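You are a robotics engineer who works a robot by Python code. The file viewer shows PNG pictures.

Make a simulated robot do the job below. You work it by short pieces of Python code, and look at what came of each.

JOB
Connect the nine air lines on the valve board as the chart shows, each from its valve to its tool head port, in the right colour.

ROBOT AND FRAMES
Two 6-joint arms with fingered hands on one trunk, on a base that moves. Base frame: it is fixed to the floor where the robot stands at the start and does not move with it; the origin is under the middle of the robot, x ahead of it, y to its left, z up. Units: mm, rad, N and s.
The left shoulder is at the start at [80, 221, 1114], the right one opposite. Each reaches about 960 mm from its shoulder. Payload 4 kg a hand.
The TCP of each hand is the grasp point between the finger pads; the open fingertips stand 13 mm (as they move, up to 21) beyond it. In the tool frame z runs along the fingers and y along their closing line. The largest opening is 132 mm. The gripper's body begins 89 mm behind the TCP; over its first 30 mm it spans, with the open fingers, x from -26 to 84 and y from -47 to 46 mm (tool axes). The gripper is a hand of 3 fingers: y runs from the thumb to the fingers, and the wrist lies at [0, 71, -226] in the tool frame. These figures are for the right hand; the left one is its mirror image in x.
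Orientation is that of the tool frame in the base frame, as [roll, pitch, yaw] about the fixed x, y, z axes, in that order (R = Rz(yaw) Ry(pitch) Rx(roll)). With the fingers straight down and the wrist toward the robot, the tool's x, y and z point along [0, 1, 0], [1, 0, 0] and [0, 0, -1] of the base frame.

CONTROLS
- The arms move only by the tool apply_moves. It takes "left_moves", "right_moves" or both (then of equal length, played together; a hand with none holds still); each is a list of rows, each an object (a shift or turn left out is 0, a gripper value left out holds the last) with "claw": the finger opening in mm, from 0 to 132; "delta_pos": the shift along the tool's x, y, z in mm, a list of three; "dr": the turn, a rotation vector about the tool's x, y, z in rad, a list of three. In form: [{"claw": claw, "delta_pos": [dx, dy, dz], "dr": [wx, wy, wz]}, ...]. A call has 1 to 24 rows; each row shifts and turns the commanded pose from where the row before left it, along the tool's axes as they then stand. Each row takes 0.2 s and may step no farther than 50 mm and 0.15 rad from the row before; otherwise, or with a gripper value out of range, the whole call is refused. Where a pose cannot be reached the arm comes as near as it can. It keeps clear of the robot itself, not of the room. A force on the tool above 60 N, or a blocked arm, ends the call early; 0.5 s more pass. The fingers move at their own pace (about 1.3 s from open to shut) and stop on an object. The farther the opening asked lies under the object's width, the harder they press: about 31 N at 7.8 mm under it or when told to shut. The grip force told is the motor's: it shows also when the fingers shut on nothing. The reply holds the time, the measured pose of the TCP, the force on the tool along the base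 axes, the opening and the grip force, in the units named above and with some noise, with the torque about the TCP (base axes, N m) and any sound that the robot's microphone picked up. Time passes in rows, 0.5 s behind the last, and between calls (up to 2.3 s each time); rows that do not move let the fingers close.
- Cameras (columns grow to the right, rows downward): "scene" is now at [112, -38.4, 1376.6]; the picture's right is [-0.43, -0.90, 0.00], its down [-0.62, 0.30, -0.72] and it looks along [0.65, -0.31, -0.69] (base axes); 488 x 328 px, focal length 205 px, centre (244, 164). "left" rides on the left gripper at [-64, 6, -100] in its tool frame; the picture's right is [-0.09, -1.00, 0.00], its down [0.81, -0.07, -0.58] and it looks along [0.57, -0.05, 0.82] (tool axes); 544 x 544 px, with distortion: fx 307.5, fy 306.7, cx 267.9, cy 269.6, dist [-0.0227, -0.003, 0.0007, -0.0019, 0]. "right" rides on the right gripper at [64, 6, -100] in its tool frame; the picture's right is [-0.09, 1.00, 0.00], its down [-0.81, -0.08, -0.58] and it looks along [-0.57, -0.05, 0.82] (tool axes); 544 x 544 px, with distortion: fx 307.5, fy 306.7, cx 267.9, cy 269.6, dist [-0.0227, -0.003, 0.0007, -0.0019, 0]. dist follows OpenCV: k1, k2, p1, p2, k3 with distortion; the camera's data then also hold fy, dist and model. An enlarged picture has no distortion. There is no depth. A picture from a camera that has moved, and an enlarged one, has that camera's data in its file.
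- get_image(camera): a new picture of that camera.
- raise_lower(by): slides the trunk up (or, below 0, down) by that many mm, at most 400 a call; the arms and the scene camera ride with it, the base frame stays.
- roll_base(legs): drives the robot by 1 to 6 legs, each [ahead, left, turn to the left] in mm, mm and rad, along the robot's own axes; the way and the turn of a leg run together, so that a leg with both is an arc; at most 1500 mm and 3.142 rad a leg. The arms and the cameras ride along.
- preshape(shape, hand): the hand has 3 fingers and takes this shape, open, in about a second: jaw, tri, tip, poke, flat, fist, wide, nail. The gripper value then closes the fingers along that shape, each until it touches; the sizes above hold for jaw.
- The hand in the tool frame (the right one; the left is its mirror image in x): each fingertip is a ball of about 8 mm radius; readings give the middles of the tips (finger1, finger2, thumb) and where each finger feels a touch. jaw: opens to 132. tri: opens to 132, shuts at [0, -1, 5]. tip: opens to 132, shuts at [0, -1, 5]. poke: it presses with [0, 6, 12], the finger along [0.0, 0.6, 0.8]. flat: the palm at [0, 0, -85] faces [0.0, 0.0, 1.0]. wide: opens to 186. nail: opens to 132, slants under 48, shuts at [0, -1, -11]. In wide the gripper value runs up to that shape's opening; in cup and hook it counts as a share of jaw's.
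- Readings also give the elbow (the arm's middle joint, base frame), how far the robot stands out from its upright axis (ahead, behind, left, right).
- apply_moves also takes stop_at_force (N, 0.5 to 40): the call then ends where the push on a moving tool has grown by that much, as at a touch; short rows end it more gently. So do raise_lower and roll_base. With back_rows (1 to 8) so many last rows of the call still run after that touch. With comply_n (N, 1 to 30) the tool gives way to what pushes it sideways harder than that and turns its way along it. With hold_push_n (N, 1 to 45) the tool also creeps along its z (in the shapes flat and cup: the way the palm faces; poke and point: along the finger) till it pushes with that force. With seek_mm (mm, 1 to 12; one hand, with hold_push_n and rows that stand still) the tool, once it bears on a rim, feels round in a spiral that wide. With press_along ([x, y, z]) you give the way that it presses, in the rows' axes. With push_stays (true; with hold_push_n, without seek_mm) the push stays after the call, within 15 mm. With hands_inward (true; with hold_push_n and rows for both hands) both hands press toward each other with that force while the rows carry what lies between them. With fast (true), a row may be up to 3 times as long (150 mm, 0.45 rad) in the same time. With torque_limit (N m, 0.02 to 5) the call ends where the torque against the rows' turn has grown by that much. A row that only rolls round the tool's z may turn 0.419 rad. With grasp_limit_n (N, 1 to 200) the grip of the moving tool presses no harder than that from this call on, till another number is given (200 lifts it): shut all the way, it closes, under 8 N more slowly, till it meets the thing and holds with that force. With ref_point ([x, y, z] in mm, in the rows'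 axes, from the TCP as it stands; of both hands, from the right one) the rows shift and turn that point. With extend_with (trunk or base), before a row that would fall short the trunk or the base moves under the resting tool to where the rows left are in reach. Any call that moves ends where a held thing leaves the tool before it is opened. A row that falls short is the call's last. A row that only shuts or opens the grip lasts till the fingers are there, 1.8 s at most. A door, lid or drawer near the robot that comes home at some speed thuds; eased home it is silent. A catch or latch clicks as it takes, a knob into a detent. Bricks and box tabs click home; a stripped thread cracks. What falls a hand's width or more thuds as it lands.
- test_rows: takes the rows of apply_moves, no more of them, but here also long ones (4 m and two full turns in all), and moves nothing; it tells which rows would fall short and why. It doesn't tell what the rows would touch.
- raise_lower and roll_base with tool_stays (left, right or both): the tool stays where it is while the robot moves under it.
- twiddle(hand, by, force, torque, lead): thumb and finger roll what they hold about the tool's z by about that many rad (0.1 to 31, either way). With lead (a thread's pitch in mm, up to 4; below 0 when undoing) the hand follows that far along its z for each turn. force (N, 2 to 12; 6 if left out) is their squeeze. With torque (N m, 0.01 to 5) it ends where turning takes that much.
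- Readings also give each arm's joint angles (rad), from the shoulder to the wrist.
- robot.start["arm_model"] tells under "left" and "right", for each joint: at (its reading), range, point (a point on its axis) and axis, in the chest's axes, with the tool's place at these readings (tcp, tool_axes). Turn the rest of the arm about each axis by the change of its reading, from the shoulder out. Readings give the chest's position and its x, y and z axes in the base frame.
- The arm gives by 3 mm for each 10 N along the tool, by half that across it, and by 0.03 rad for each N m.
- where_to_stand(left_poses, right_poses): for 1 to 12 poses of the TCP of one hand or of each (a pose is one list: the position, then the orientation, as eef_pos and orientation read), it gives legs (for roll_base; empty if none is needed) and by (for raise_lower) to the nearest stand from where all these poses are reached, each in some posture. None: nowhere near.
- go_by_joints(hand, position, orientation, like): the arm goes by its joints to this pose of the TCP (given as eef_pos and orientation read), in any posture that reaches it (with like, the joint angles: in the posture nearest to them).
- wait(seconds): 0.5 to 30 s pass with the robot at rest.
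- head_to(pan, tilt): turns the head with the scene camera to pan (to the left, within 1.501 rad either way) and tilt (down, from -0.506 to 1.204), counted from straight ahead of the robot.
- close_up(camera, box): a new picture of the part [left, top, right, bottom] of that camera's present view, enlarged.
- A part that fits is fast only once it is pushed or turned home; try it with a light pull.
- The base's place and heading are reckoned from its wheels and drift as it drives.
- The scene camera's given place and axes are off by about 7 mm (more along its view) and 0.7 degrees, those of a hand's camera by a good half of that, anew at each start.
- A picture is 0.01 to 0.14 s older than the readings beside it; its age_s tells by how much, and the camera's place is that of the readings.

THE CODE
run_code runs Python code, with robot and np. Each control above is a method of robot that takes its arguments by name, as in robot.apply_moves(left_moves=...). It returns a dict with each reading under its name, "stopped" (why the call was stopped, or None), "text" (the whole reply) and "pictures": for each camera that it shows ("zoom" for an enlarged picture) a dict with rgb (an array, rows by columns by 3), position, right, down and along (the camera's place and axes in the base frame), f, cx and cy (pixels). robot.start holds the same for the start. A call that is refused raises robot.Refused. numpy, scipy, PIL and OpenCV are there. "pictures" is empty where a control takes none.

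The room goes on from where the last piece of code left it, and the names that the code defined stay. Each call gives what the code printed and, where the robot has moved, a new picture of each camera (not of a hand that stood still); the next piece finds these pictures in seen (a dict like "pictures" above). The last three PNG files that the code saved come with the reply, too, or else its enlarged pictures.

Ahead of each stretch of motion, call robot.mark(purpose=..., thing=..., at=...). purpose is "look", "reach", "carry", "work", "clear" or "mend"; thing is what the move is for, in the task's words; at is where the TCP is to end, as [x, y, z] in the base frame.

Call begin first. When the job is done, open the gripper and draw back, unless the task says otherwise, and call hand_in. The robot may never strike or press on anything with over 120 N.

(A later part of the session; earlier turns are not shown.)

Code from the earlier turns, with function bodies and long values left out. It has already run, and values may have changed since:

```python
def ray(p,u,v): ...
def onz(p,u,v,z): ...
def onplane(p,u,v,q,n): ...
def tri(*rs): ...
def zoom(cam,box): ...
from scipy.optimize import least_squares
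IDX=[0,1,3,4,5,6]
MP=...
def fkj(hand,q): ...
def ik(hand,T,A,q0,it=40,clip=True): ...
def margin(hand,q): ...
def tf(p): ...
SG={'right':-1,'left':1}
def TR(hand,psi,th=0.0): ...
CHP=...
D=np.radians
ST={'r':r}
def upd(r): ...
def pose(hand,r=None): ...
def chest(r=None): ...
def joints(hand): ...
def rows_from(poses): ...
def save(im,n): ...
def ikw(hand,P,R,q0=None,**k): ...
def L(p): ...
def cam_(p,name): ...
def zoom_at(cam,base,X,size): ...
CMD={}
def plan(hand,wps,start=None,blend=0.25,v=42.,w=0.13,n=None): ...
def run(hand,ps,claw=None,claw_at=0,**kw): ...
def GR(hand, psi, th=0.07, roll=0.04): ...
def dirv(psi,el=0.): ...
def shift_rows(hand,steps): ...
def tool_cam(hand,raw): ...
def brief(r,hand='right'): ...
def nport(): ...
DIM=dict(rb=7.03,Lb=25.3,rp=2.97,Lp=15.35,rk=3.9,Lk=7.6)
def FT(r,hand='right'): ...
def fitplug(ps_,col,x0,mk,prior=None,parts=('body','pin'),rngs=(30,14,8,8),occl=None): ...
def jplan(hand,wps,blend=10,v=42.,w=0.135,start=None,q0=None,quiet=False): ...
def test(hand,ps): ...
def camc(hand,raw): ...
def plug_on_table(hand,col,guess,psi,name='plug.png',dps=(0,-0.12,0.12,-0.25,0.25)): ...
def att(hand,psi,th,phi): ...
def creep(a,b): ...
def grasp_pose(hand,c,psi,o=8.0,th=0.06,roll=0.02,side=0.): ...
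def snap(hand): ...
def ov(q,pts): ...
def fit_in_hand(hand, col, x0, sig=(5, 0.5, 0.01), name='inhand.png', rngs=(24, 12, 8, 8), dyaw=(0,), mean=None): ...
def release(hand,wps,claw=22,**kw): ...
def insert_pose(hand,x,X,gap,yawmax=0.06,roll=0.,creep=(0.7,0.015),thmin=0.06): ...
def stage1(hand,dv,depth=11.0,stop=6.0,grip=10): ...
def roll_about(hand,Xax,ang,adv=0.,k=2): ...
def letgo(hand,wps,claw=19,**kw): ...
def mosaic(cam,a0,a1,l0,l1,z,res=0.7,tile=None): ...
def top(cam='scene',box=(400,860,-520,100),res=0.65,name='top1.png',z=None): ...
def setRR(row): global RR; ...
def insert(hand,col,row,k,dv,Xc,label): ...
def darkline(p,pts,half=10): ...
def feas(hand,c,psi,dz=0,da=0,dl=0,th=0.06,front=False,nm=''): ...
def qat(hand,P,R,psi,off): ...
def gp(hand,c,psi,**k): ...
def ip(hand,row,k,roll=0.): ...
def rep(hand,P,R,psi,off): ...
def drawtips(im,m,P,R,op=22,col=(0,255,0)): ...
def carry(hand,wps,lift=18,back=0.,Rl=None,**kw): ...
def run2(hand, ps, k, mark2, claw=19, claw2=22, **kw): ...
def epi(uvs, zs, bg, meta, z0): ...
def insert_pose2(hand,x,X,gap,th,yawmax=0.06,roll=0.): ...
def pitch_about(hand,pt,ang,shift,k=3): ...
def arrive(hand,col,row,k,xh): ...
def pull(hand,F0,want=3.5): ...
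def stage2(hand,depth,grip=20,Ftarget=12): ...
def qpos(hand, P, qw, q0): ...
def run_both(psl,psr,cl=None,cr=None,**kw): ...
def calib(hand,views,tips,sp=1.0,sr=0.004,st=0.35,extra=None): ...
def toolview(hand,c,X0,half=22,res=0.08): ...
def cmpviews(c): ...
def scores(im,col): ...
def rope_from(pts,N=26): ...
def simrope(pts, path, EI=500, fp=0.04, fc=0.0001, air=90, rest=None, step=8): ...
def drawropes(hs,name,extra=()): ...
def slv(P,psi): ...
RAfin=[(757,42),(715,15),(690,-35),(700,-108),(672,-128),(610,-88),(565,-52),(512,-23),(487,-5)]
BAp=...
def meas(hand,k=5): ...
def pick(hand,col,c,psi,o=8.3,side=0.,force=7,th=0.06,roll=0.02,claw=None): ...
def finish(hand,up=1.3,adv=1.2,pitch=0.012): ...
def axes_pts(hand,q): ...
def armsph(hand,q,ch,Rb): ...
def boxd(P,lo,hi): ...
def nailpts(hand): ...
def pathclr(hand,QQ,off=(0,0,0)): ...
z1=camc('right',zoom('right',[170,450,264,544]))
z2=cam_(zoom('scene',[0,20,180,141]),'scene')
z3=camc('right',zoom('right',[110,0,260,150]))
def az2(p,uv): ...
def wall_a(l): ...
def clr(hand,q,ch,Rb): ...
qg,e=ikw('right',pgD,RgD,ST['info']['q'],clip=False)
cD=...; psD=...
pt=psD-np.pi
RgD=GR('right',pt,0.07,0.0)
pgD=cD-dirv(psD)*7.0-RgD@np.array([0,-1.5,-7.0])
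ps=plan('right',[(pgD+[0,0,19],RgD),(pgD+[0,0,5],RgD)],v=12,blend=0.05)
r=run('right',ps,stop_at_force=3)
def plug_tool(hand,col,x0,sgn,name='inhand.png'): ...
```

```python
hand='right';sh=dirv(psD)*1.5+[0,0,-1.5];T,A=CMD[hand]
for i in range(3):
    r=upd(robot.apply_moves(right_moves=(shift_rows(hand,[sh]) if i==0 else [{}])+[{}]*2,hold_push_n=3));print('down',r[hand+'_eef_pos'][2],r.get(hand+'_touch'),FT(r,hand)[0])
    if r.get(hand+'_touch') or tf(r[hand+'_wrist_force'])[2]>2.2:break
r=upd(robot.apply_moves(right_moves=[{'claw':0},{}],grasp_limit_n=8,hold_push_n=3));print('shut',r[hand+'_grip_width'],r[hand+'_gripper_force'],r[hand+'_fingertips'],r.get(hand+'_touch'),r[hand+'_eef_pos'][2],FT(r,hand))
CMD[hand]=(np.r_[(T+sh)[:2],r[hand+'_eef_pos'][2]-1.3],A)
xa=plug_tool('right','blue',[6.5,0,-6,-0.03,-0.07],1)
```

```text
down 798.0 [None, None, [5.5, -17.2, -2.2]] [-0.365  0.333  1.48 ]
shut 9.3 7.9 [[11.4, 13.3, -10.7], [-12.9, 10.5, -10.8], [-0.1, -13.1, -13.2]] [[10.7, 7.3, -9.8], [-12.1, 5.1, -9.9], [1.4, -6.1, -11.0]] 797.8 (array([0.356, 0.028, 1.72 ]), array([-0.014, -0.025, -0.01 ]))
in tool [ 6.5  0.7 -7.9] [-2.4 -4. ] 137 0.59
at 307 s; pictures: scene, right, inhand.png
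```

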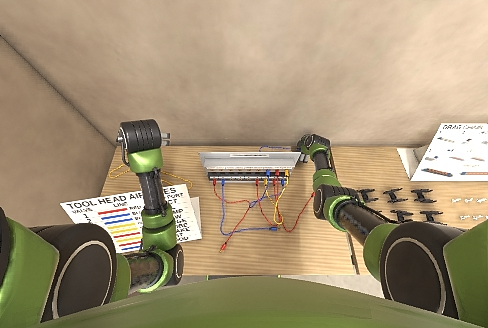

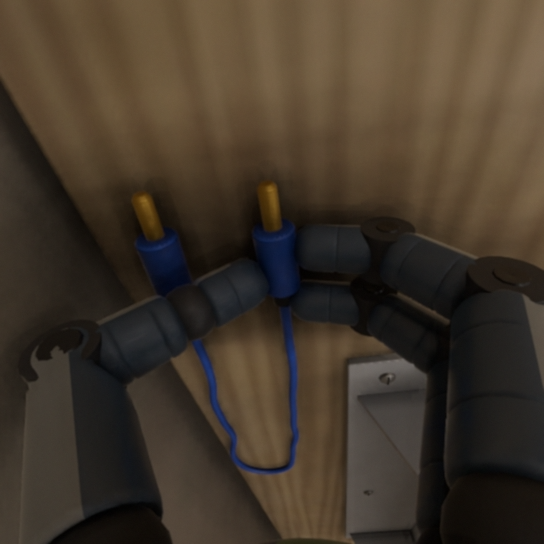

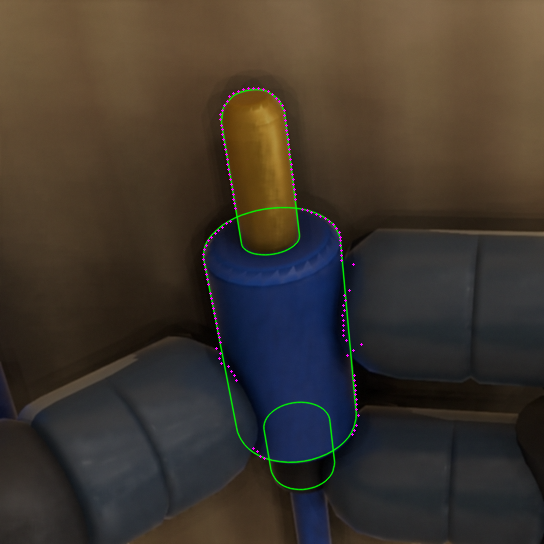

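```python
wps=[([936,-412,850],TR('right',D(-272),0.02)),([905,-470,990],TR('right',D(-260),-0.42)),([862,-510,1150],TR('right',D(-235),-0.92)),([825,-530,1290],TR('right',D(-205),-1.25))]
ps=carry('right',wps,lift=14,v=36,w=0.12,blend=12)
QQ=ST['info']['QQ'];print(QQ[::25][:,IDX].round(2));print(pathclr('right',QQ[::6]),test('right',ps))
print([pathclr('right',[QQ[-1]],np.array([-106,88,0])*u) for u in(0.5,1)])
```

```text
rows 18 margin 0.09 err 0.1 arm {'wall': 44, 'board': 15, 'chart': 421, 'table': 116} hand {'table': 9, 'wall': 7, 'chart': 534, 'board': 45} end q [ 0.7  -0.04  2.45  0.97 -1.4   1.18]
[[ 0.17  0.4   0.84  0.23 -0.57  2.91]
 [ 0.19  0.29  1.17  0.15 -0.76  2.89]
 [ 0.18  0.21  1.44  0.04 -0.88  2.8 ]
 [ 0.16  0.16  1.63 -0.06 -1.01  2.69]
 [ 0.18  0.09  1.85 -0.04 -1.05  2.47]
 [ 0.21  0.01  2.05  0.03 -1.06  2.2 ]
 [ 0.26 -0.05  2.21  0.13 -1.08  1.93]
 [ 0.4  -0.07  2.34  0.41 -1.18  1.66]
 [ 0.56 -0.06  2.42  0.71 -1.3   1.4 ]]
every row is in reach
{'board': 15, 'wall': 0, 'chart': 425} True
[{'board': 284, 'wall': 241, 'chart': 450}, {'board': 291, 'wall': 294, 'chart': 447}]
at 307 s; pictures: scene
```

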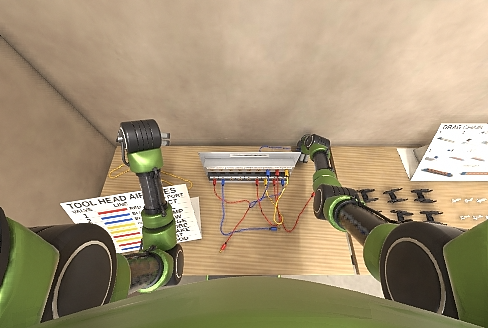

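```python
ch,Rb=chest()
def ikoff(hand,P,R,q0,C):
    q,e=ik(hand,Rb.T@(np.array(P,float)-C),Rb.T@R,q0,clip=False);return q,e
for C in[np.array([205,-40,1509.]),np.array([205,-40,1540.])]:
    print(C);q=QQ[-1].copy()
    for P,pt_,th_,ph in[([600,-450,1290],-160,-1.25,0),([490,-400,1240],-115,-1.2,0),([480,-300,1100],-115,-0.9,0),([480,-200,950],-125,-0.5,0.15),([485,-130,830],-135,-0.05,0.2),([485,-120,802],-135,0.05,0.12),([485,-120,802],-160,0.05,0.05)]:
        q,e=ikoff('right',P,att('right',D(pt_),th_,ph),q,C);print('  R',P,pt_,q[IDX].round(2),round(e,3),round(margin('right',q),2),fkj('right',q)[3][3].round())
    for nm,(P,R,psi) in dict(p45=gp('left',(485,-120),D(45)),p20=gp('left',(485,-120),D(20)),v3=ip('left',0,3),v3r=ip('left',0,3,-0.12),t2=ip('left',1,2),RA2=gp('left',(505,-12),D(145))).items():
        q,e,c_,_=qat('left',P,R,psi,C-ch);print('  L',nm,q[IDX].round(2),round(e,3),round(margin('left',q),2),{k:round(float(v)) for k,v in clr('left',q,c_,Rb).items() if v<40},fkj('left',q)[3][3].round())
    for nm,(P,R,psi) in dict(t1=ip('right',1,1),BD1=gp('right',(480,-380),D(-100))).items():
        q,e,c_,_=qat('right',P,R,psi,C-ch);print('  R',nm,q[IDX].round(2),round(e,3),round(margin('right',q),2),{k:round(float(v)) for k,v in clr('right',q,c_,Rb).items() if v<40})
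```

```text
[ 205.  -40. 1509.]
  R [600, -450, 1290] -160 [ 1.17  0.14  2.22  1.9  -2.21  1.03] 0.0 -0.2 [ 114. -305. -365.]
  R [490, -400, 1240] -115 [ 1.1   0.19  2.03  2.7  -2.75  1.45] 0.0 -0.74 [ 126. -316. -361.]
  R [480, -300, 1100] -115 [ 0.89 -0.19  2.18  1.25 -2.87  0.28] 0.0 -0.86 [  59. -196. -375.]
  R [480, -200, 950] -125 [ 0.3  -0.56  2.2   0.61 -2.03  0.26] 0.0 -0.02 [ -82. -171. -337.]
  R [485, -130, 830] -135 [-0.46 -0.37  1.81  0.48 -1.58  1.2 ] 0.0 0.43 [ -10. -265. -364.]
  R [485, -120, 802] -135 [-0.45 -0.26  1.64  0.53 -1.62  1.22] 0.0 0.39 [  24. -248. -372.]
  R [485, -120, 802] -160 [-0.36 -0.31  1.66  0.66 -1.43  1.48] 0.0 0.58 [   6. -248. -369.]
  L p45 [-1.    0.2   1.11  0.09 -1.99  0.24] 0.0 0.02 {} [ 139.  127. -360.]
  L p20 [-1.07  0.17  1.15 -0.16 -1.98 -0.15] 0.0 0.02 {} [ 128.  132. -363.]
  L v3 [-0.56  0.59  0.63 -0.63 -1.55 -0.91] 0.0 0.46 {'board': -7} [ 283.   94. -289.]
  L v3r [-0.51  0.51  0.8  -0.55 -1.53 -0.99] 0.0 0.48 {'board': -7} [ 266.  116. -309.]
  L t2 [-0.49  0.41  1.23 -0.68 -1.84 -1.22] 0.0 0.16 {'board': 4} [ 241.  134. -328.]
  L RA2 [-0.5  -0.13  1.49  0.67 -1.53  1.39] 0.0 0.48 {'chart': 36} [  69.  226. -376.]
  R t1 [-0.67  0.65  0.82 -0.61 -1.83 -0.97] 0.0 0.18 {'board': 4, 'chart': 40}
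  R BD1 [ 0.39 -0.2   1.56 -0.2  -2.01 -0.22] 0.0 -0.0 {}
[ 205.  -40. 1540.]
  R [600, -450, 1290] -160 [ 1.17  0.09  2.18  1.83 -2.24  0.91] 0.0 -0.23 [ 106. -286. -370.]
  R [490, -400, 1240] -115 [ 1.1   0.15  1.98  2.58 -2.83  1.32] 0.0 -0.82 [ 120. -303. -365.]
  R [480, -300, 1100] -115 [ 0.89 -0.21  2.11  0.97 -2.82 -0.01] 0.0 -0.82 [  53. -189. -374.]
  R [480, -200, 950] -125 [ 0.3  -0.56  2.11  0.59 -1.96  0.21] 0.0 0.05 [ -80. -172. -338.]
  R [485, -130, 830] -135 [-0.46 -0.34  1.7   0.49 -1.5   1.15] 0.0 0.51 [  -2. -261. -366.]
  R [485, -120, 802] -135 [-0.45 -0.23  1.52  0.53 -1.54  1.18] 0.0 0.47 [  34. -243. -373.]
  R [485, -120, 802] -160 [-0.36 -0.28  1.54  0.67 -1.36  1.43] 0.0 0.65 [  17. -244. -371.]
  L p45 [-1.    0.25  0.95  0.09 -1.87  0.23] 0.0 0.14 {} [ 148.  113. -354.]
  L p20 [-1.07  0.22  0.99 -0.15 -1.87 -0.13] 0.0 0.14 {} [ 136.  118. -358.]
  L v3 [-0.56  0.72  0.29 -0.64 -1.38 -0.79] 0.044 0.25 {'board': -3} [ 313.   75. -256.]
  L v3r [-0.51  0.59  0.55 -0.56 -1.39 -0.9 ] 0.0 0.52 {'board': -7} [ 287.  104. -291.]
  L t2 [-0.49  0.42  1.13 -0.67 -1.77 -1.16] 0.0 0.24 {'board': 4} [ 244.  133. -327.]
  L RA2 [-0.5  -0.1   1.37  0.67 -1.45  1.33] 0.0 0.56 {'chart': 36} [  80.  220. -377.]
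  R t1 [-0.67  0.7   0.65 -0.6  -1.72 -0.9 ] 0.0 0.28 {'board': 4, 'chart': 40}
  R BD1 [ 0.39 -0.17  1.44 -0.19 -1.92 -0.2 ] 0.0 0.09 {}
at 307 s; pictures: none, as the robot has not moved
```

```python
def optpose(hand,P,pin_t,q0,C,sgn=1,wq=0.05,zt=None):
    # joints that put the TCP at P with the pin (tool sgn*x) near pin_t, staying near q0 and inside the limits
    T=Rb.T@(np.array(P,float)-C);pin_t=np.array(pin_t,float)/np.linalg.norm(pin_t);rg=MP[hand][5][IDX]
    def res(x):
        q=np.zeros(7);q[IDX]=x;t,a,J,p_=fkj(hand,q)
        o=[(t-T)/2,Rb@a[:,0]*sgn-pin_t,wq*(x-q0[IDX])]
        if zt is not None:o.append(0.5*(Rb@a[:,2]-zt))
        return np.concatenate(o)
    so=least_squares(res,np.clip(q0[IDX],rg[:,0]+0.13,rg[:,1]-0.13),bounds=(rg[:,0]+0.12,rg[:,1]-0.12));q=np.zeros(7);q[IDX]=so.x
    t,a,J,p_=fkj(hand,q);print(P,q[IDX].round(2),'pos',round(np.linalg.norm(t-T),1),'pin',(Rb@a[:,0]*sgn).round(2),'z',(Rb@a[:,2]).round(2),'elb',p_[3].round())
    return q
C=np.array([205,-40,1540.]);q=QQ[-1].copy();Qs=[]
for P,el,hd in[([660,-460,1260],75,-10),([560,-410,1120],55,20),([495,-300,970],30,40),([482,-190,860],10,45)]:
    q=optpose('right',P,dirv(D(hd),D(el)),q,C,wq=0.1);Qs.append(q)
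```

```text
[660, -460, 1260] [ 0.87 -0.31  2.45  1.15 -1.37  0.78] pos 0.0 pin [ 0.26 -0.05  0.96] z [ 0.88 -0.39 -0.26] elb [  28. -161. -368.]
[560, -410, 1120] [ 0.98 -0.67  2.41  0.91 -1.44  0.29] pos 0.0 pin [0.54 0.19 0.82] z [ 0.8  -0.42 -0.43] elb [ -34.  -52. -318.]
[495, -300, 970] [ 0.68 -0.74  2.22  0.55 -1.55  0.12] pos 0.0 pin [0.66 0.55 0.5 ] z [ 0.66 -0.12 -0.74] elb [ -95.  -79. -303.]
[482, -190, 860] [ 0.04 -0.4   1.8   0.59 -1.8   0.7 ] pos 0.0 pin [0.69 0.7  0.19] z [ 0.14  0.13 -0.98] elb [ -34. -217. -360.]
at 307 s; pictures: none, as the robot has not moved
```

```python
def optpose(hand,P,pin_t,q0,C,sgn=1,wq=0.05,zt=None):
    T=Rb.T@(np.array(P,float)-C);pin_t=np.array(pin_t,float)/np.linalg.norm(pin_t);rg=MP[hand][5][IDX]
    def res(x):
        q=np.zeros(7);q[IDX]=x;t,a,J,p_=fkj(hand,q);e=p_[3];pen=max(0,min(215-e[1]*SG[hand],170-e[0]))
        o=[(t-T)/2,Rb@a[:,0]*sgn-pin_t,wq*(x-q0[IDX]),[pen/20]]
        if zt is not None:o.append(0.5*(Rb@a[:,2]-zt))
        return np.concatenate(o)
    so=least_squares(res,np.clip(q0[IDX],rg[:,0]+0.13,rg[:,1]-0.13),bounds=(rg[:,0]+0.12,rg[:,1]-0.12));q=np.zeros(7);q[IDX]=so.x
    t,a,J,p_=fkj(hand,q);print(P,q[IDX].round(2),'pos',round(np.linalg.norm(t-T),1),'pin',(Rb@a[:,0]*sgn).round(2),'z',(Rb@a[:,2]).round(2),'elb',p_[3].round())
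    return q
q=QQ[-1].copy();print('top',fkj('right',q)[3][3].round());Qs=[]
for P,el,hd in[([700,-480,1240],70,-10),([620,-445,1080],45,10),([530,-370,930],22,35),([485,-230,845],8,45)]:
    q=optpose('right',P,dirv(D(hd),D(el)),q,C,wq=0.1);Qs.append(q)
```

```text
top [  97. -236. -376.]
[700, -480, 1240] [ 0.86 -0.12  2.28  1.17 -1.52  0.85] pos 0.0 pin [ 0.35 -0.06  0.94] z [ 0.9  -0.28 -0.35] elb [  74. -215. -377.]
[620, -445, 1080] [ 0.66 -0.14  2.21  0.64 -1.89  1.22] pos 0.0 pin [ 0.91 -0.13  0.4 ] z [ 0.35 -0.29 -0.89] elb [  68. -212. -376.]
[530, -370, 930] [ 0.03 -0.69  1.95 -0.18 -0.75  1.13] pos 0.0 pin [0.78 0.52 0.35] z [ 0.63 -0.65 -0.43] elb [-131. -215. -313.]
[485, -230, 845] [-0.42 -0.58  1.85  0.14 -1.17  1.15] pos 0.0 pin [0.7  0.7  0.15] z [ 0.49 -0.32 -0.81] elb [ -81. -293. -334.]
at 307 s; pictures: none, as the robot has not moved
```

```python
robot.mark(purpose='carry',thing='blue line from behind the board to the front of the table',at=L([485,-120,800]))
r=run('right',ps);brief(r)
save(zoom('scene',[270,90,450,290])['rgb'],'a.png')
```

```text
clock: 311.5
right_wrist_force: [-0.4, 0.2, 0.3]
right_ft_torque: [0.03, -0.05, 0.0]
right_grip_width: 8.4
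right_gripper_force: 7.8
right_fingertips: [[11.4, 13.3, -10.7], [-12.9, 10.5, -10.8], [0.0, -11.7, -12.7]]
right_touch: [[10.9, 6.5, -9.3], [-12.4, 4.8, -7.0], [1.3, -5.4, -9.4]]
right_joint angles: [0.707, -0.035, 0.0, 2.449, 0.972, -1.396, 1.18]
at 313 s; pictures: scene, right, a.png
```

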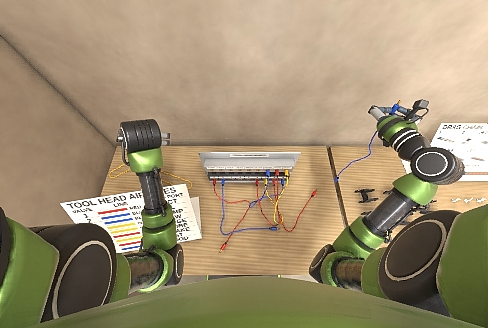

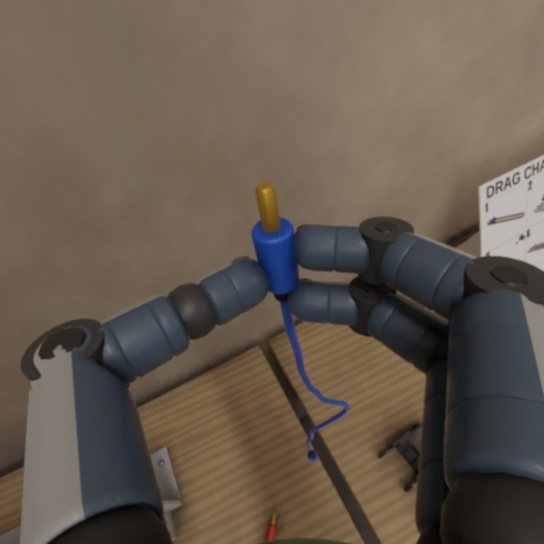

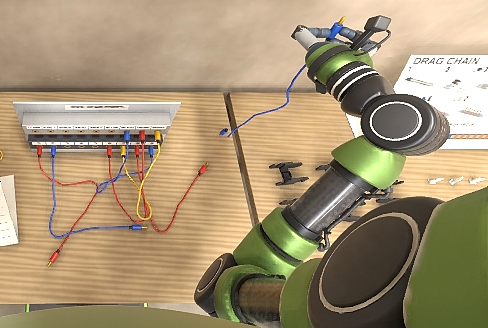

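```python
pr=camc('right',robot.get_image(camera='right')['pictures']['right']);psn=cam_(robot.get_image(camera='scene')['pictures']['scene'],'scene')
print(tri(ray(pr,313,456),ray(psn,335.5,180)),tri(ray(pr,346,407),ray(psn,370,153)))
r=upd(robot.roll_base(legs=[[-101,60,0]]));print(r['stopped'])
r=upd(robot.raise_lower(by=31));print(r['stopped'],chest()[0],pose('right')[0],pose('left')[0]);brief(r)
CMD['right']=pose('right');CMD['left']=pose('left')
```

```text
(array([ 795.936, -540.559,  843.097]), [4.2, 4.2]) (array([ 796.192, -566.795, 1095.201]), [1.9, 1.9])
None
None [ 205.616  -41.97  1536.   ] [ 725.051 -470.661 1321.   ] [ 705.623  265.384 1186.5  ]
clock: 320.5
right_wrist_force: [-0.2, -0.5, -0.9]
right_ft_torque: [-0.01, -0.01, 0.0]
right_grip_width: 8.4
right_gripper_force: 8.0
right_fingertips: [[12.1, 12.5, -10.8], [-12.9, 10.5, -10.8], [0.0, -11.7, -12.7]]
right_touch: [[10.6, 5.3, -10.8], [-11.9, 5.1, -6.3], [0.6, -5.7, -10.1]]
right_joint angles: [0.705, -0.03, 0.0, 2.45, 0.97, -1.398, 1.189]
at 321 s; pictures: scene, right, left
```

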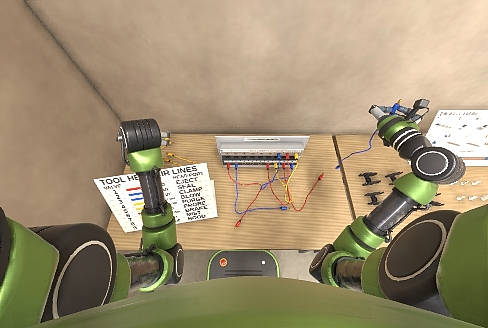

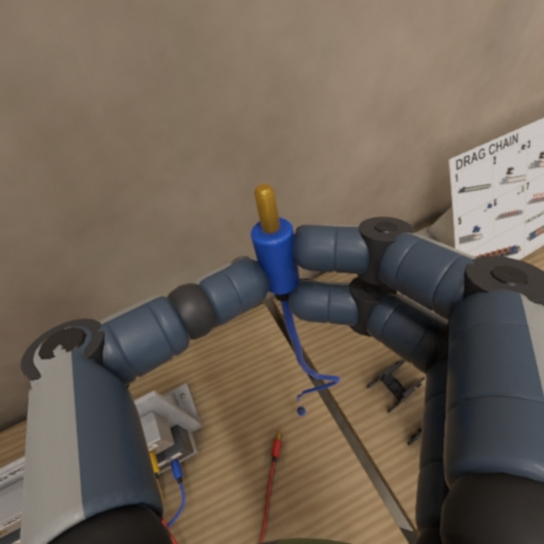

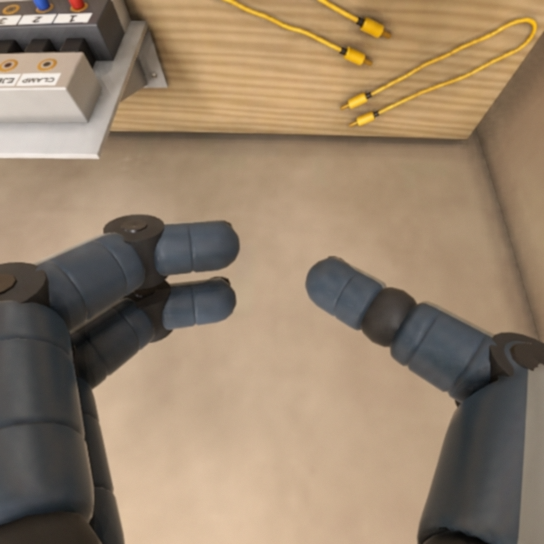

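```python
ch,Rb=chest();C=ch;q=joints('right');Qs=[]
for P,el,hd in[([680,-450,1255],66,-10),([615,-425,1085],40,5),([535,-355,935],20,25),([487,-235,845],6,42)]:
    q=optpose('right',P,dirv(D(hd),D(el)),q,C,wq=0.1,zt=None if P[2]>1000 else np.array([0.25,0.05,-0.97]));Qs.append(q)
Rput=GR('right',D(-133),0.07,0.03);Pput=np.array([485,-135,800.5])
ps=jplan('right',Qs+[(Pput+[-2,-22,14],Rput),(Pput,Rput)],v=34,w=0.12,blend=12)
QQ=ST['info']['QQ'];print(np.array([fkj('right',q)[3][3] for q in QQ[::30]]).round());test('right',ps)
```

```text
[680, -450, 1255] [ 0.86 -0.12  2.39  1.2  -1.66  0.98] pos 0.0 pin [ 0.41 -0.07  0.91] z [ 0.89 -0.2  -0.42] elb [  74. -215. -377.]
[615, -425, 1085] [ 0.41 -0.16  2.28  0.33 -1.89  1.37] pos 0.0 pin [ 0.95 -0.1   0.3 ] z [ 0.22 -0.48 -0.85] elb [  60. -213. -376.]
[535, -355, 935] [ 0.03 -0.59  2.07 -0.   -1.19  1.17] pos 0.0 pin [0.9  0.36 0.26] z [ 0.44 -0.61 -0.66] elb [ -99. -215. -332.]
[487, -235, 845] [ 0.04 -0.45  1.83  0.43 -1.66  0.74] pos 0.0 pin [0.74 0.67 0.12] z [ 0.22 -0.07 -0.97] elb [ -51. -215. -354.]
rows 26 margin 0.12 err 0.1 arm {'wall': 398, 'board': 209, 'chart': 222, 'table': 115} hand {'table': -11, 'wall': 272, 'chart': 152, 'board': 197} end q [-0.35 -0.21  1.49  0.56 -1.66  1.07]
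[[ 101. -240. -375.]
 [  76. -217. -377.]
 [  61. -205. -376.]
 [  56. -207. -376.]
 [  22. -199. -372.]
 [ -49. -193. -353.]
 [ -96. -213. -334.]
 [ -85. -218. -339.]
 [ -52. -219. -353.]
 [  12. -237. -370.]]
every row is in reach
at 325 s; pictures: scene
```

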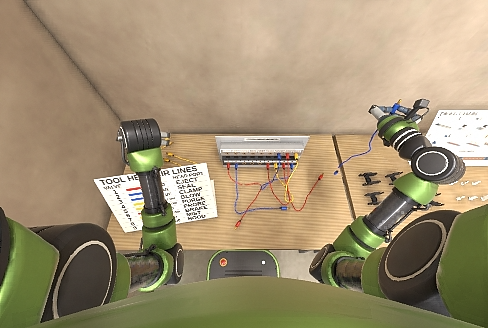

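```python
kk=max(i for i,(p_,_) in enumerate(ps) if p_[2]>815)
r=run('right',ps[:kk+1]);brief(r);print(ps[kk][0],pose('right')[0])
xa=plug_tool('right','blue',[6.5,0.7,-6.5,-0.03,-0.07],1)
top('scene',(380,800,-560,100),0.66,'top1.png',z=806)
```

```text
clock: 333.1
right_wrist_force: [0.4, 0.6, 0.0]
right_ft_torque: [0.0, -0.05, 0.03]
right_grip_width: 8.4
right_gripper_force: 8.3
right_fingertips: [[12.1, 12.5, -10.8], [-11.8, 11.0, -12.0], [0.0, -11.7, -12.7]]
right_touch: [[10.9, 6.4, -11.6], [-12.0, 4.9, -4.2], [1.0, -6.0, -10.3]]
right_joint angles: [-0.229, -0.3, 0.0, 1.634, 0.511, -1.703, 0.976]
[ 484.002 -170.911  819.485] [ 483.026 -171.546  820.   ]
in tool [ 5.3  0.6 -6.4] [-6.1 -4. ] 96 0.79
at 333 s; pictures: scene, right, inhand.png, top1.png
```

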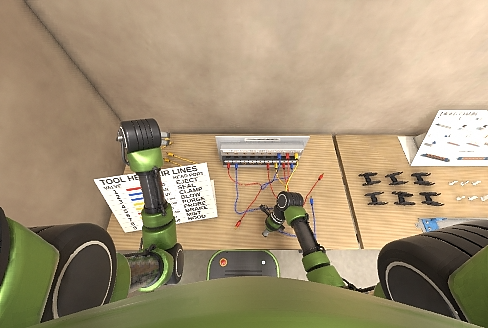

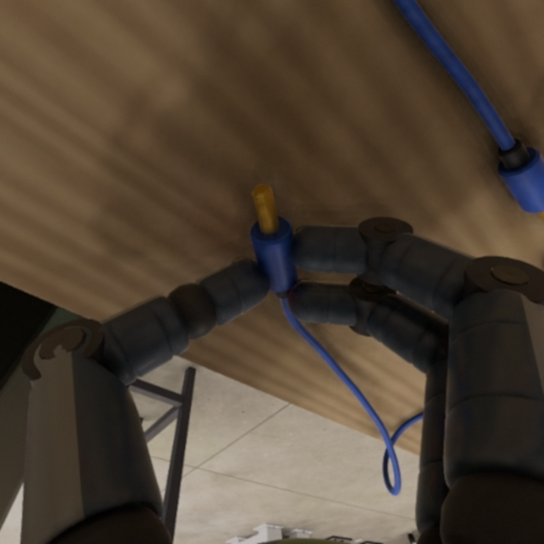

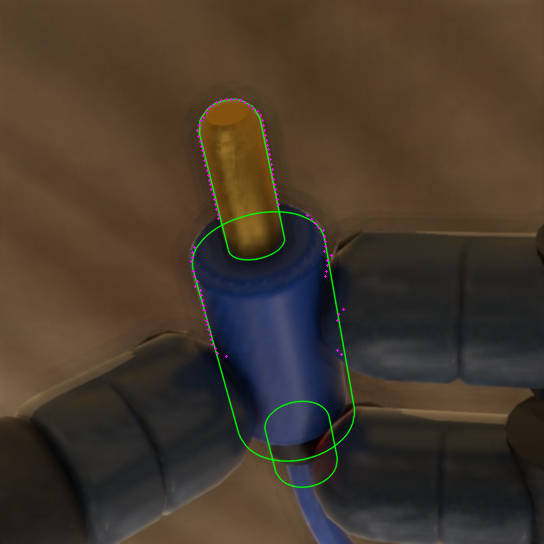

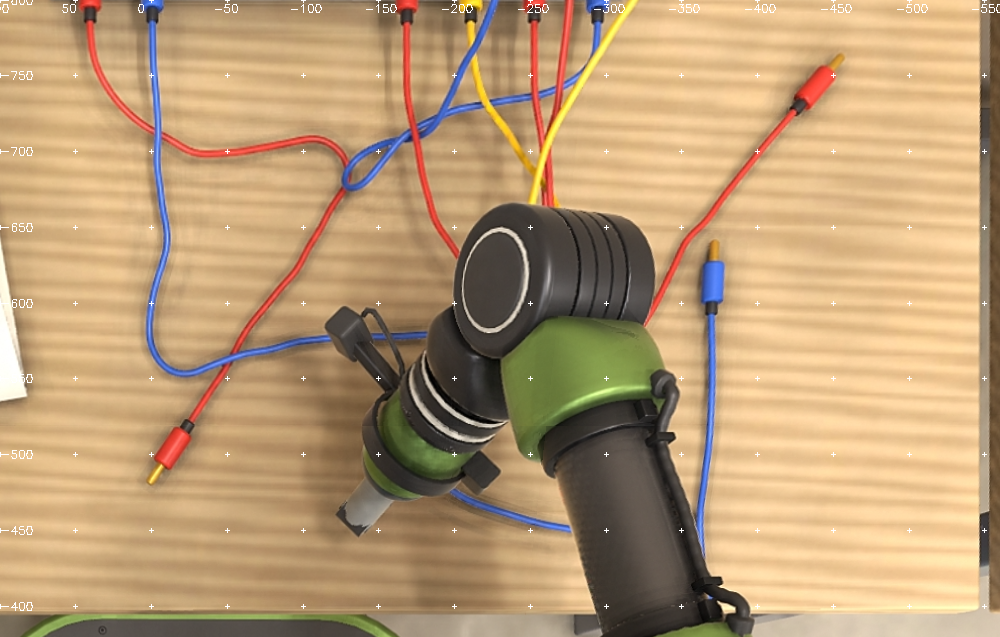

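```python
Pput=np.array([487,-125,801.0])
ps=plan('right',[(Pput+[-1,-14,9],Rput),(Pput,Rput)],v=18,blend=0.2)
r=run('right',ps);brief(r)
r=upd(robot.apply_moves(right_moves=[{'claw':22},{}]));brief(r)
```

```text
clock: 334.8
right_wrist_force: [0.1, -0.8, 1.4]
right_ft_torque: [-0.01, 0.02, 0.0]
right_grip_width: 8.5
right_gripper_force: 7.4
right_fingertips: [[12.1, 12.5, -10.8], [-11.8, 11.0, -12.0], [0.0, -11.7, -12.7]]
right_touch: [[11.1, 6.1, -10.7], [-12.3, 4.6, -3.9], [0.3, -6.5, -9.8]]
right_joint angles: [-0.386, -0.201, 0.0, 1.485, 0.569, -1.641, 1.1]
clock: 336.8
right_wrist_force: [0.2, 0.0, -0.3]
right_mean force: [-0.1, -0.22, 0.47]
right_ft_torque: [0.01, 0.02, -0.01]
right_grip_width: 22.3
right_gripper_force: 0.1
right_fingertips: [[12.0, 19.1, -11.1], [-12.9, 19.5, -10.3], [-0.3, -18.7, -12.1]]
right_joint angles: [-0.379, -0.201, 0.0, 1.48, 0.571, -1.641, 1.093]
at 337 s; pictures: scene, right
```

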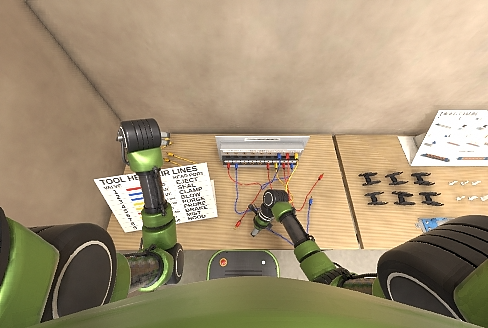

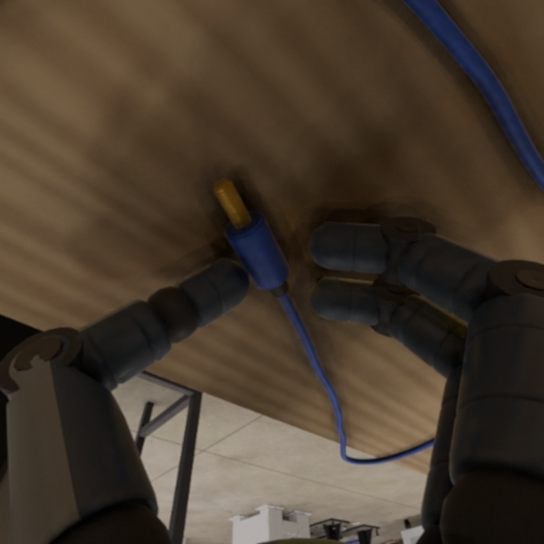

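```python
cB,psB=plug_on_table('right','blue',[490,-116],D(70),dps=(0,-0.15,0.15))
pr=camc('right',robot.get_image(camera='right')['pictures']['right'])
cord=[onz(pr,*uv,800.5)[:2].round() for uv in[(284,293),(305,340),(330,390),(343,435),(345,459),(385,460),(430,442)]];print(cord)
top('scene',(340,700,-480,0),0.55,'top1.png',z=806)
```

```text
plug [ 488.196 -114.74 ] 65.6 inl 51 of 93 0.94
[array([ 477., -139.]), array([ 461., -168.]), array([ 439., -213.]), array([ 404., -267.]), array([ 377., -303.]), array([ 395., -334.]), array([ 436., -333.])]
at 337 s; pictures: plug.png, top1.png
```

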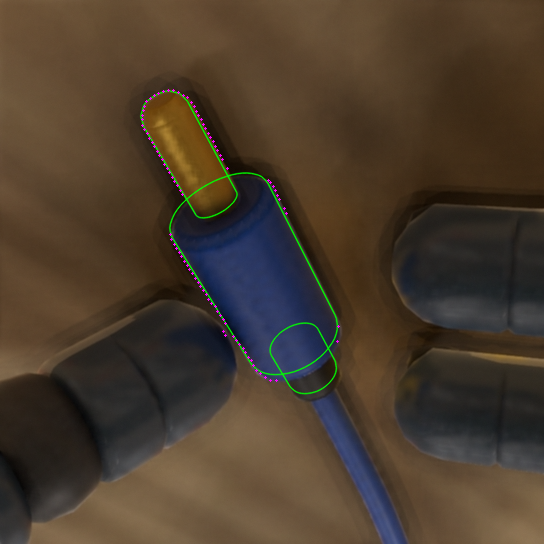

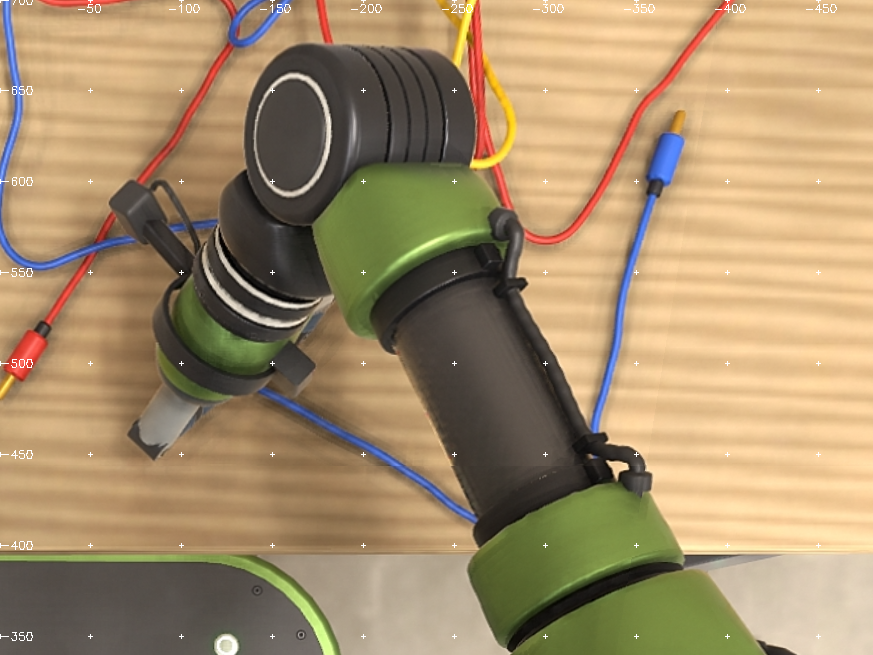

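```python
BDp=[(480,-133),(461,-168),(439,-213),(404,-267),(380,-300),(393,-328),(436,-328),(520,-341),(590,-358)]
_,th0,_=rope_from(BAp);th0=np.r_[th0,th0[-1]];k_rest=np.diff(np.r_[th0[0],th0])
st=slv((485,-122),D(66));en=[slv((715,-38),0),slv((767,-38),0)]
paths={'direct':[st,slv((600,-75),D(22))]+en,
'left':[st,slv((500,-40),D(60)),slv((560,10),D(30)),slv((650,-20),D(-10))]+en,
'farleft':[st,slv((470,-30),D(80)),slv((480,50),D(70)),slv((560,40),D(0)),slv((650,-15),D(-15))]+en,
'left0':[st,slv((490,-40),D(30)),slv((520,30),D(0)),slv((620,0),D(-15))]+en}
obs=[RAfin,[(757,2),(570,0),(548,-25),(573,-110),(573,-260)],[(757,-238),(600,-275),(565,-290),(568,-315),(640,-350),(755,-455)]]
ims=[]
for EI in(300,450):
    hs=[simrope(BDp,pa,EI=EI,rest=k_rest) for pa in paths.values()]
    for k,h in zip(paths,hs):print(EI,k,h[-1][-1].round(),h[-1][-2].round(),'min a',round(min(x[:,0].min() for x in h)))
    ims.append(drawropes(hs,None,obs))
save(np.concatenate(ims,1),'sim.png')
```

```text
300 direct [ 607. -349.] [ 604. -316.] min a 380
300 left [ 591. -327.] [ 588. -294.] min a 380
300 farleft [ 574. -289.] [ 571. -256.] min a 380
300 left0 [ 556. -284.] [ 556. -251.] min a 380
450 direct [ 603. -322.] [ 600. -290.] min a 380
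450 left [ 577. -290.] [ 576. -257.] min a 380
450 farleft [ 558. -244.] [ 558. -211.] min a 380
450 left0 [ 529. -240.] [ 534. -208.] min a 354
at 337 s; pictures: sim.png
```

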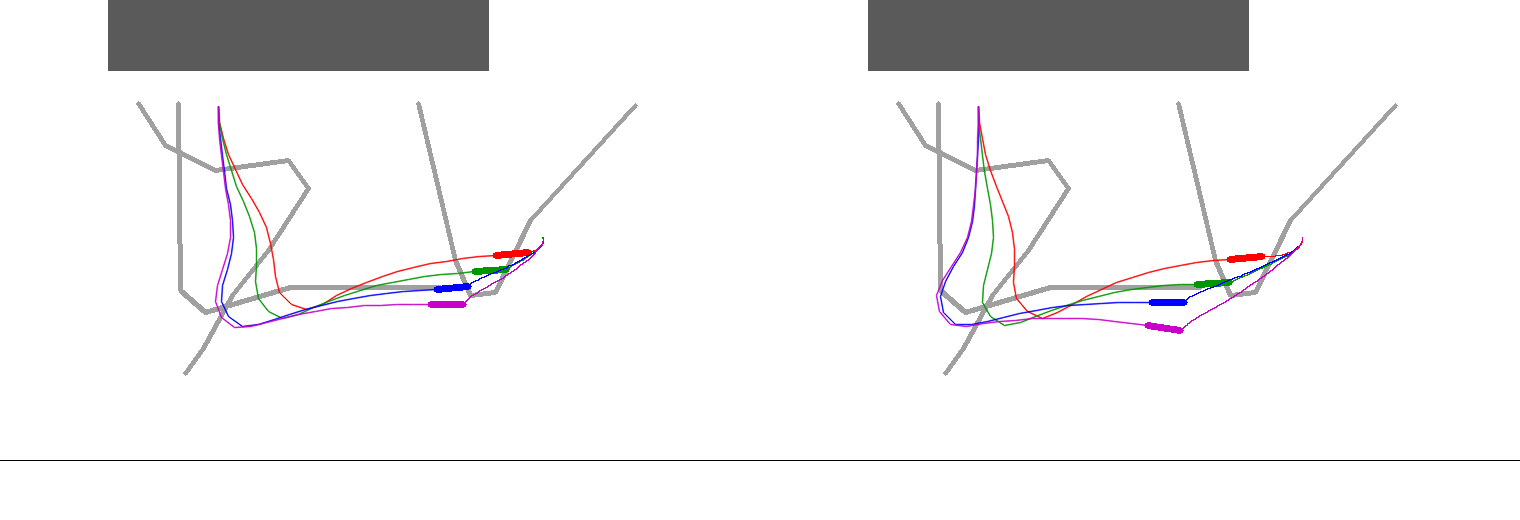

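```python
BDr=BDp[::-1];kr=np.r_[0,-k_rest[1:-1][::-1],0]
st=slv((604,-362),D(-12));en=[slv((715,-38),0),slv((767,-38),0)]
paths={'p1':[st,slv((535,-300),D(10)),slv((520,-190),D(20)),slv((600,-80),D(15))]+en,
'p2':[st,slv((540,-300),D(35)),slv((530,-190),D(55)),slv((600,-80),D(30))]+en,
'p3':[st,slv((540,-300),D(0)),slv((530,-190),D(0)),slv((580,-70),D(0))]+en,
'p4':[st,slv((560,-300),D(40)),slv((560,-190),D(60)),slv((640,-80),D(30))]+en}
ims=[]
for EI in(300,450):
    hs=[simrope(BDr,pa,EI=EI,rest=kr) for pa in paths.values()]
    for k,h in zip(paths,hs):print(EI,k,h[-1][-1].round(),h[-1][-2].round(),'min a',round(min(x[:,0].min() for x in h)),'plug min a',round(min(x[-2:,0].min() for x in h)))
    ims.append(drawropes(hs,None,obs))
save(np.concatenate(ims,1),'sim.png')
for nm,(P,R,psi) in dict(v3=ip('right',0,3,0.13),v3f=(ip('right',0,3,0.13)[0]+[10,0,0],ip('right',0,3,0.13)[1],0)).items():
    q,e,c_,_=qat('right',P,R,psi,np.zeros(3));print(nm,q[IDX].round(2),round(e,3),{k:round(float(v)) for k,v in clr('right',q,c_,Rb).items() if v<40})
```

```text
300 p1 [548.  58.] [555.  25.] min a 320 plug min a 480
300 p2 [470.  -3.] [492. -27.] min a 339 plug min a 470
300 p3 [673.  76.] [655.  48.] min a 324 plug min a 481
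300 p4 [452. -57.] [480. -75.] min a 359 plug min a 452
450 p1 [608.  89.] [606.  56.] min a 319 plug min a 480
450 p2 [484.  30.] [504.   5.] min a 337 plug min a 481
450 p3 [771.  22.] [740.  11.] min a 323 plug min a 481
450 p4 [450. -29.] [478. -47.] min a 358 plug min a 450
v3 [-0.51  0.58  0.58 -0.54 -1.4  -0.91] 0.0 {'board': -7}
v3f [-0.5   0.64  0.46 -0.55 -1.35 -0.89] 0.0 {'board': -16}
at 337 s; pictures: sim.png
```

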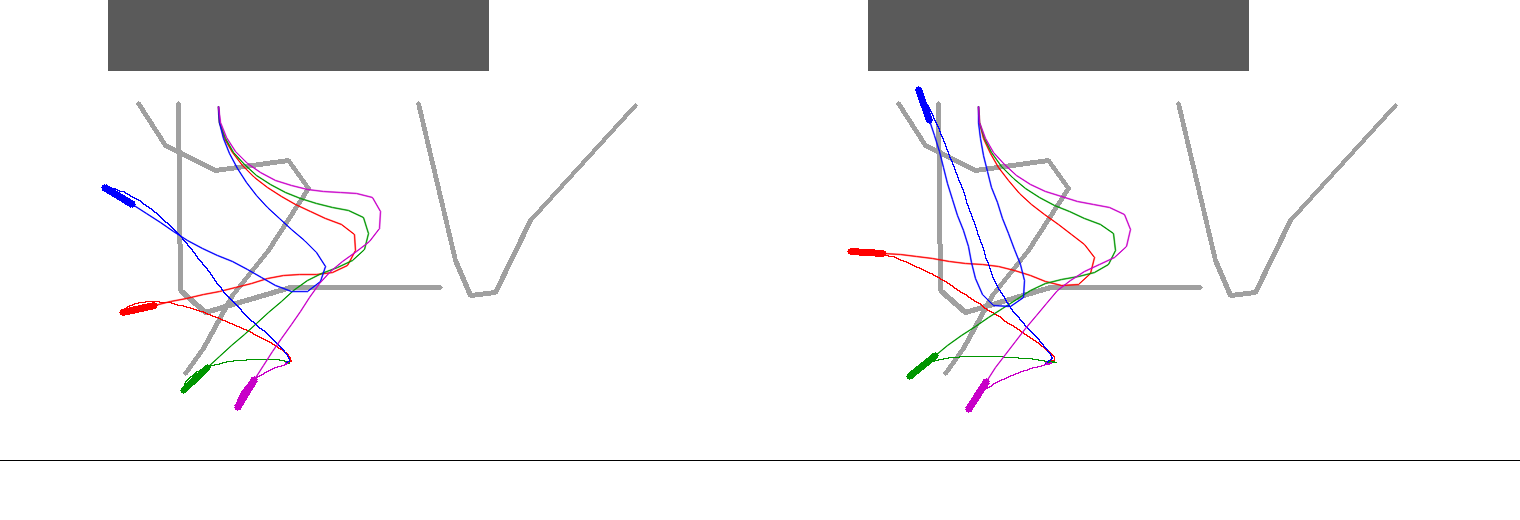

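```python
cR=np.array([610,-367,804.]);psR=D(-12)
pgR,RgR=grasp_pose('right',cR,psR,roll=0.03)
T,A=CMD['right'];p1=[(T,A),(T+[0,0,5],A),(T+[0,0,14],A)]
psr=p1+jplan('right',[(T+[2,-8,34],A),([515,-265,850],att('right',D(-78),0.06,0.22),D(-78)),(pgR+[-25,0,42],att('right',D(-22),0.06,0.08),D(-22)),(pgR+[0,0,34],RgR,psR)],start=p1[-1],v=42,blend=10)[1:]
okr=test('right',psr+[(pgR,RgR)])
pgL,RgL=grasp_pose('left',cB,psB,roll=0.03,th=0.09)
q1=qpos('left',[600,10,1130],[-0.45,-1.72,-0.95],joints('left'))
psl=jplan('left',[q1,(pgL+[0,0,36],att('left',psB,0.09,-0.08),psB)],v=44,blend=22);print(pathclr('left',ST['info']['QQ'][::6]))
okl=test('left',psl+[(pgL,RgL)])
def gap(psl,psr):
    ch,Rb=chest();ql,qr=joints('left'),joints('right');best=1e9
    for i in range(max(len(psl),len(psr))):
        S=[]
        for h,ps_,q in(('left',psl,ql),('right',psr,qr)):
            P_,R_=ps_[min(i,len(ps_)-1)];q[:]=ik(h,Rb.T@(P_-ch),Rb.T@R_,q,clip=False)[0];P,r_=armsph(h,q,ch,Rb);H,hr=nailpts(h);S.append((np.r_[P,P_+H@R_.T],np.r_[r_,hr]))
        best=min(best,(np.linalg.norm(S[0][0][:,None]-S[1][0][None],axis=2)-S[0][1][:,None]-S[1][1][None]).min())
    return round(best)
print(len(psl),len(psr),'gap',gap(psl,psr))
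if okl and okr and gap(psl,psr)>40:
    robot.mark(purpose='reach',thing='both ends of the blue line for valve 3',at=L(pgL))
    r=run_both(psl,psr)
    hand='right';cR1,psR1=plug_on_table('right','blue',cR,psR,name='plugR.png')
    hand='left';cL1,psL1=plug_on_table('left','blue',cB,psB,name='plugL.png')
```

```text
rows 19 margin 0.12 err 0.0 arm {'wall': 361, 'board': 148, 'chart': 207, 'table': 124} hand {'table': 17, 'wall': 377, 'chart': 156, 'board': 158} end q [ 0.12 -0.12  1.5  -0.68 -1.43 -1.35]
every row is in reach
rows 19 margin 0.06 err 0.0 arm {'wall': 312, 'board': 227, 'chart': 197, 'table': 147} hand {'table': 22, 'wall': 292, 'chart': 86, 'board': 210} end q [-0.96  0.15  1.22  0.25 -1.94  0.59]
{'board': 221, 'wall': 254, 'chart': 101}
left hand would fall short: row 13, 14, 15, 16, 17, 18, 19, 20 (row 13: the arm would meet the other arm; short by 4.0 mm and 0.017 rad; no clear posture reaches the last pose from here; it does with the base -71.0 mm ahead and -71.0 to the left; it does with the tool turned by [-0.332, -0.401, -0.052] rad about the base axes; with extend_with the robot looks for a place from which the rows are in reach)
20 22 gap 21
at 337 s; pictures: scene
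```

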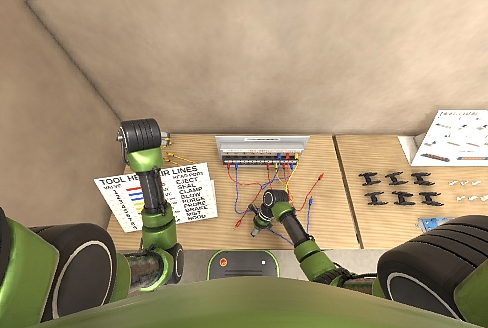

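```python
def test_both(psl,psr):
    N=max(len(psl),len(psr));psl=psl+[psl[-1]]*(N-len(psl));psr=psr+[psr[-1]]*(N-len(psr))
    idx=np.unique(np.round(np.linspace(0,N-1,min(N,25))).astype(int))
    t=robot.test_rows(left_moves=rows_from([psl[i] for i in idx]),right_moves=rows_from([psr[i] for i in idx]))['text'].split('\nclock')[0];print(t[:400]);return t.startswith('every')
psl2=[psl[0]]*4+psl;g=gap(psl2,psr);print(g)
if test_both(psl2+[(pgL,RgL)],psr+[psr[-1]]*2+[(pgR,RgR)]) and g>40:
    robot.mark(purpose='reach',thing='both ends of the blue line for valve 3',at=L(pgL))
    r=run_both(psl2,psr)
    hand='right';cR1,psR1=plug_on_table('right','blue',cR,psR,name='plugR.png')
    hand='left';cL1,psL1=plug_on_table('left','blue',cB,psB,name='plugL.png')
```

```text
21
every row is in reach
left fingertips at the last pose, as now bent (base frame): [[440.0, -273.0, 810.0], [456.0, -255.0, 812.0], [418.0, -238.0, 810.0]]
right fingertips at the last pose, as now bent (base frame): [[478.0, -495.0, 809.0], [499.0, -506.0, 810.0], [470.0, -534.0, 809.0]]
at 337 s; pictures: scene
```

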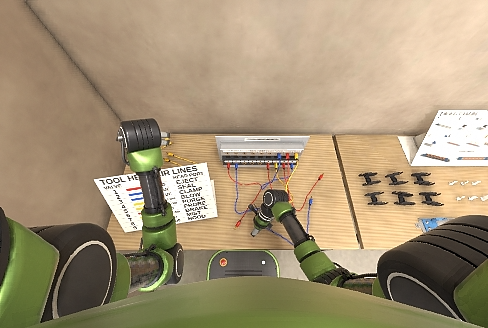

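```python
g2=gap(psl2+[(pgL,RgL)],psr+[psr[-1]]*2+[(pgR,RgR)]);g3=gap(psl2+[(pgL,RgL)],psr);print(g2,g3)
if min(g2,g3)>8:
    robot.mark(purpose='reach',thing='both ends of the blue line for valve 3',at=L(pgL))
    r=run_both(psl2,psr)
    hand='right';cR1,psR1=plug_on_table('right','blue',cR,psR,name='plugR.png')
    hand='left';cL1,psL1=plug_on_table('left','blue',cB,psB,name='plugL.png')
```

```text
19 21
left err [-0.6 -0.1  0.2] 0.001
right err [-1.2 -2.7  0. ] 0.002
plug [ 607.542 -362.191] -17.9 inl 108 of 121 0.53
plug [ 491.766 -110.938] 65.6 inl 47 of 105 1.1
at 342 s; pictures: scene, right, left, plugR.png, plugL.png
```

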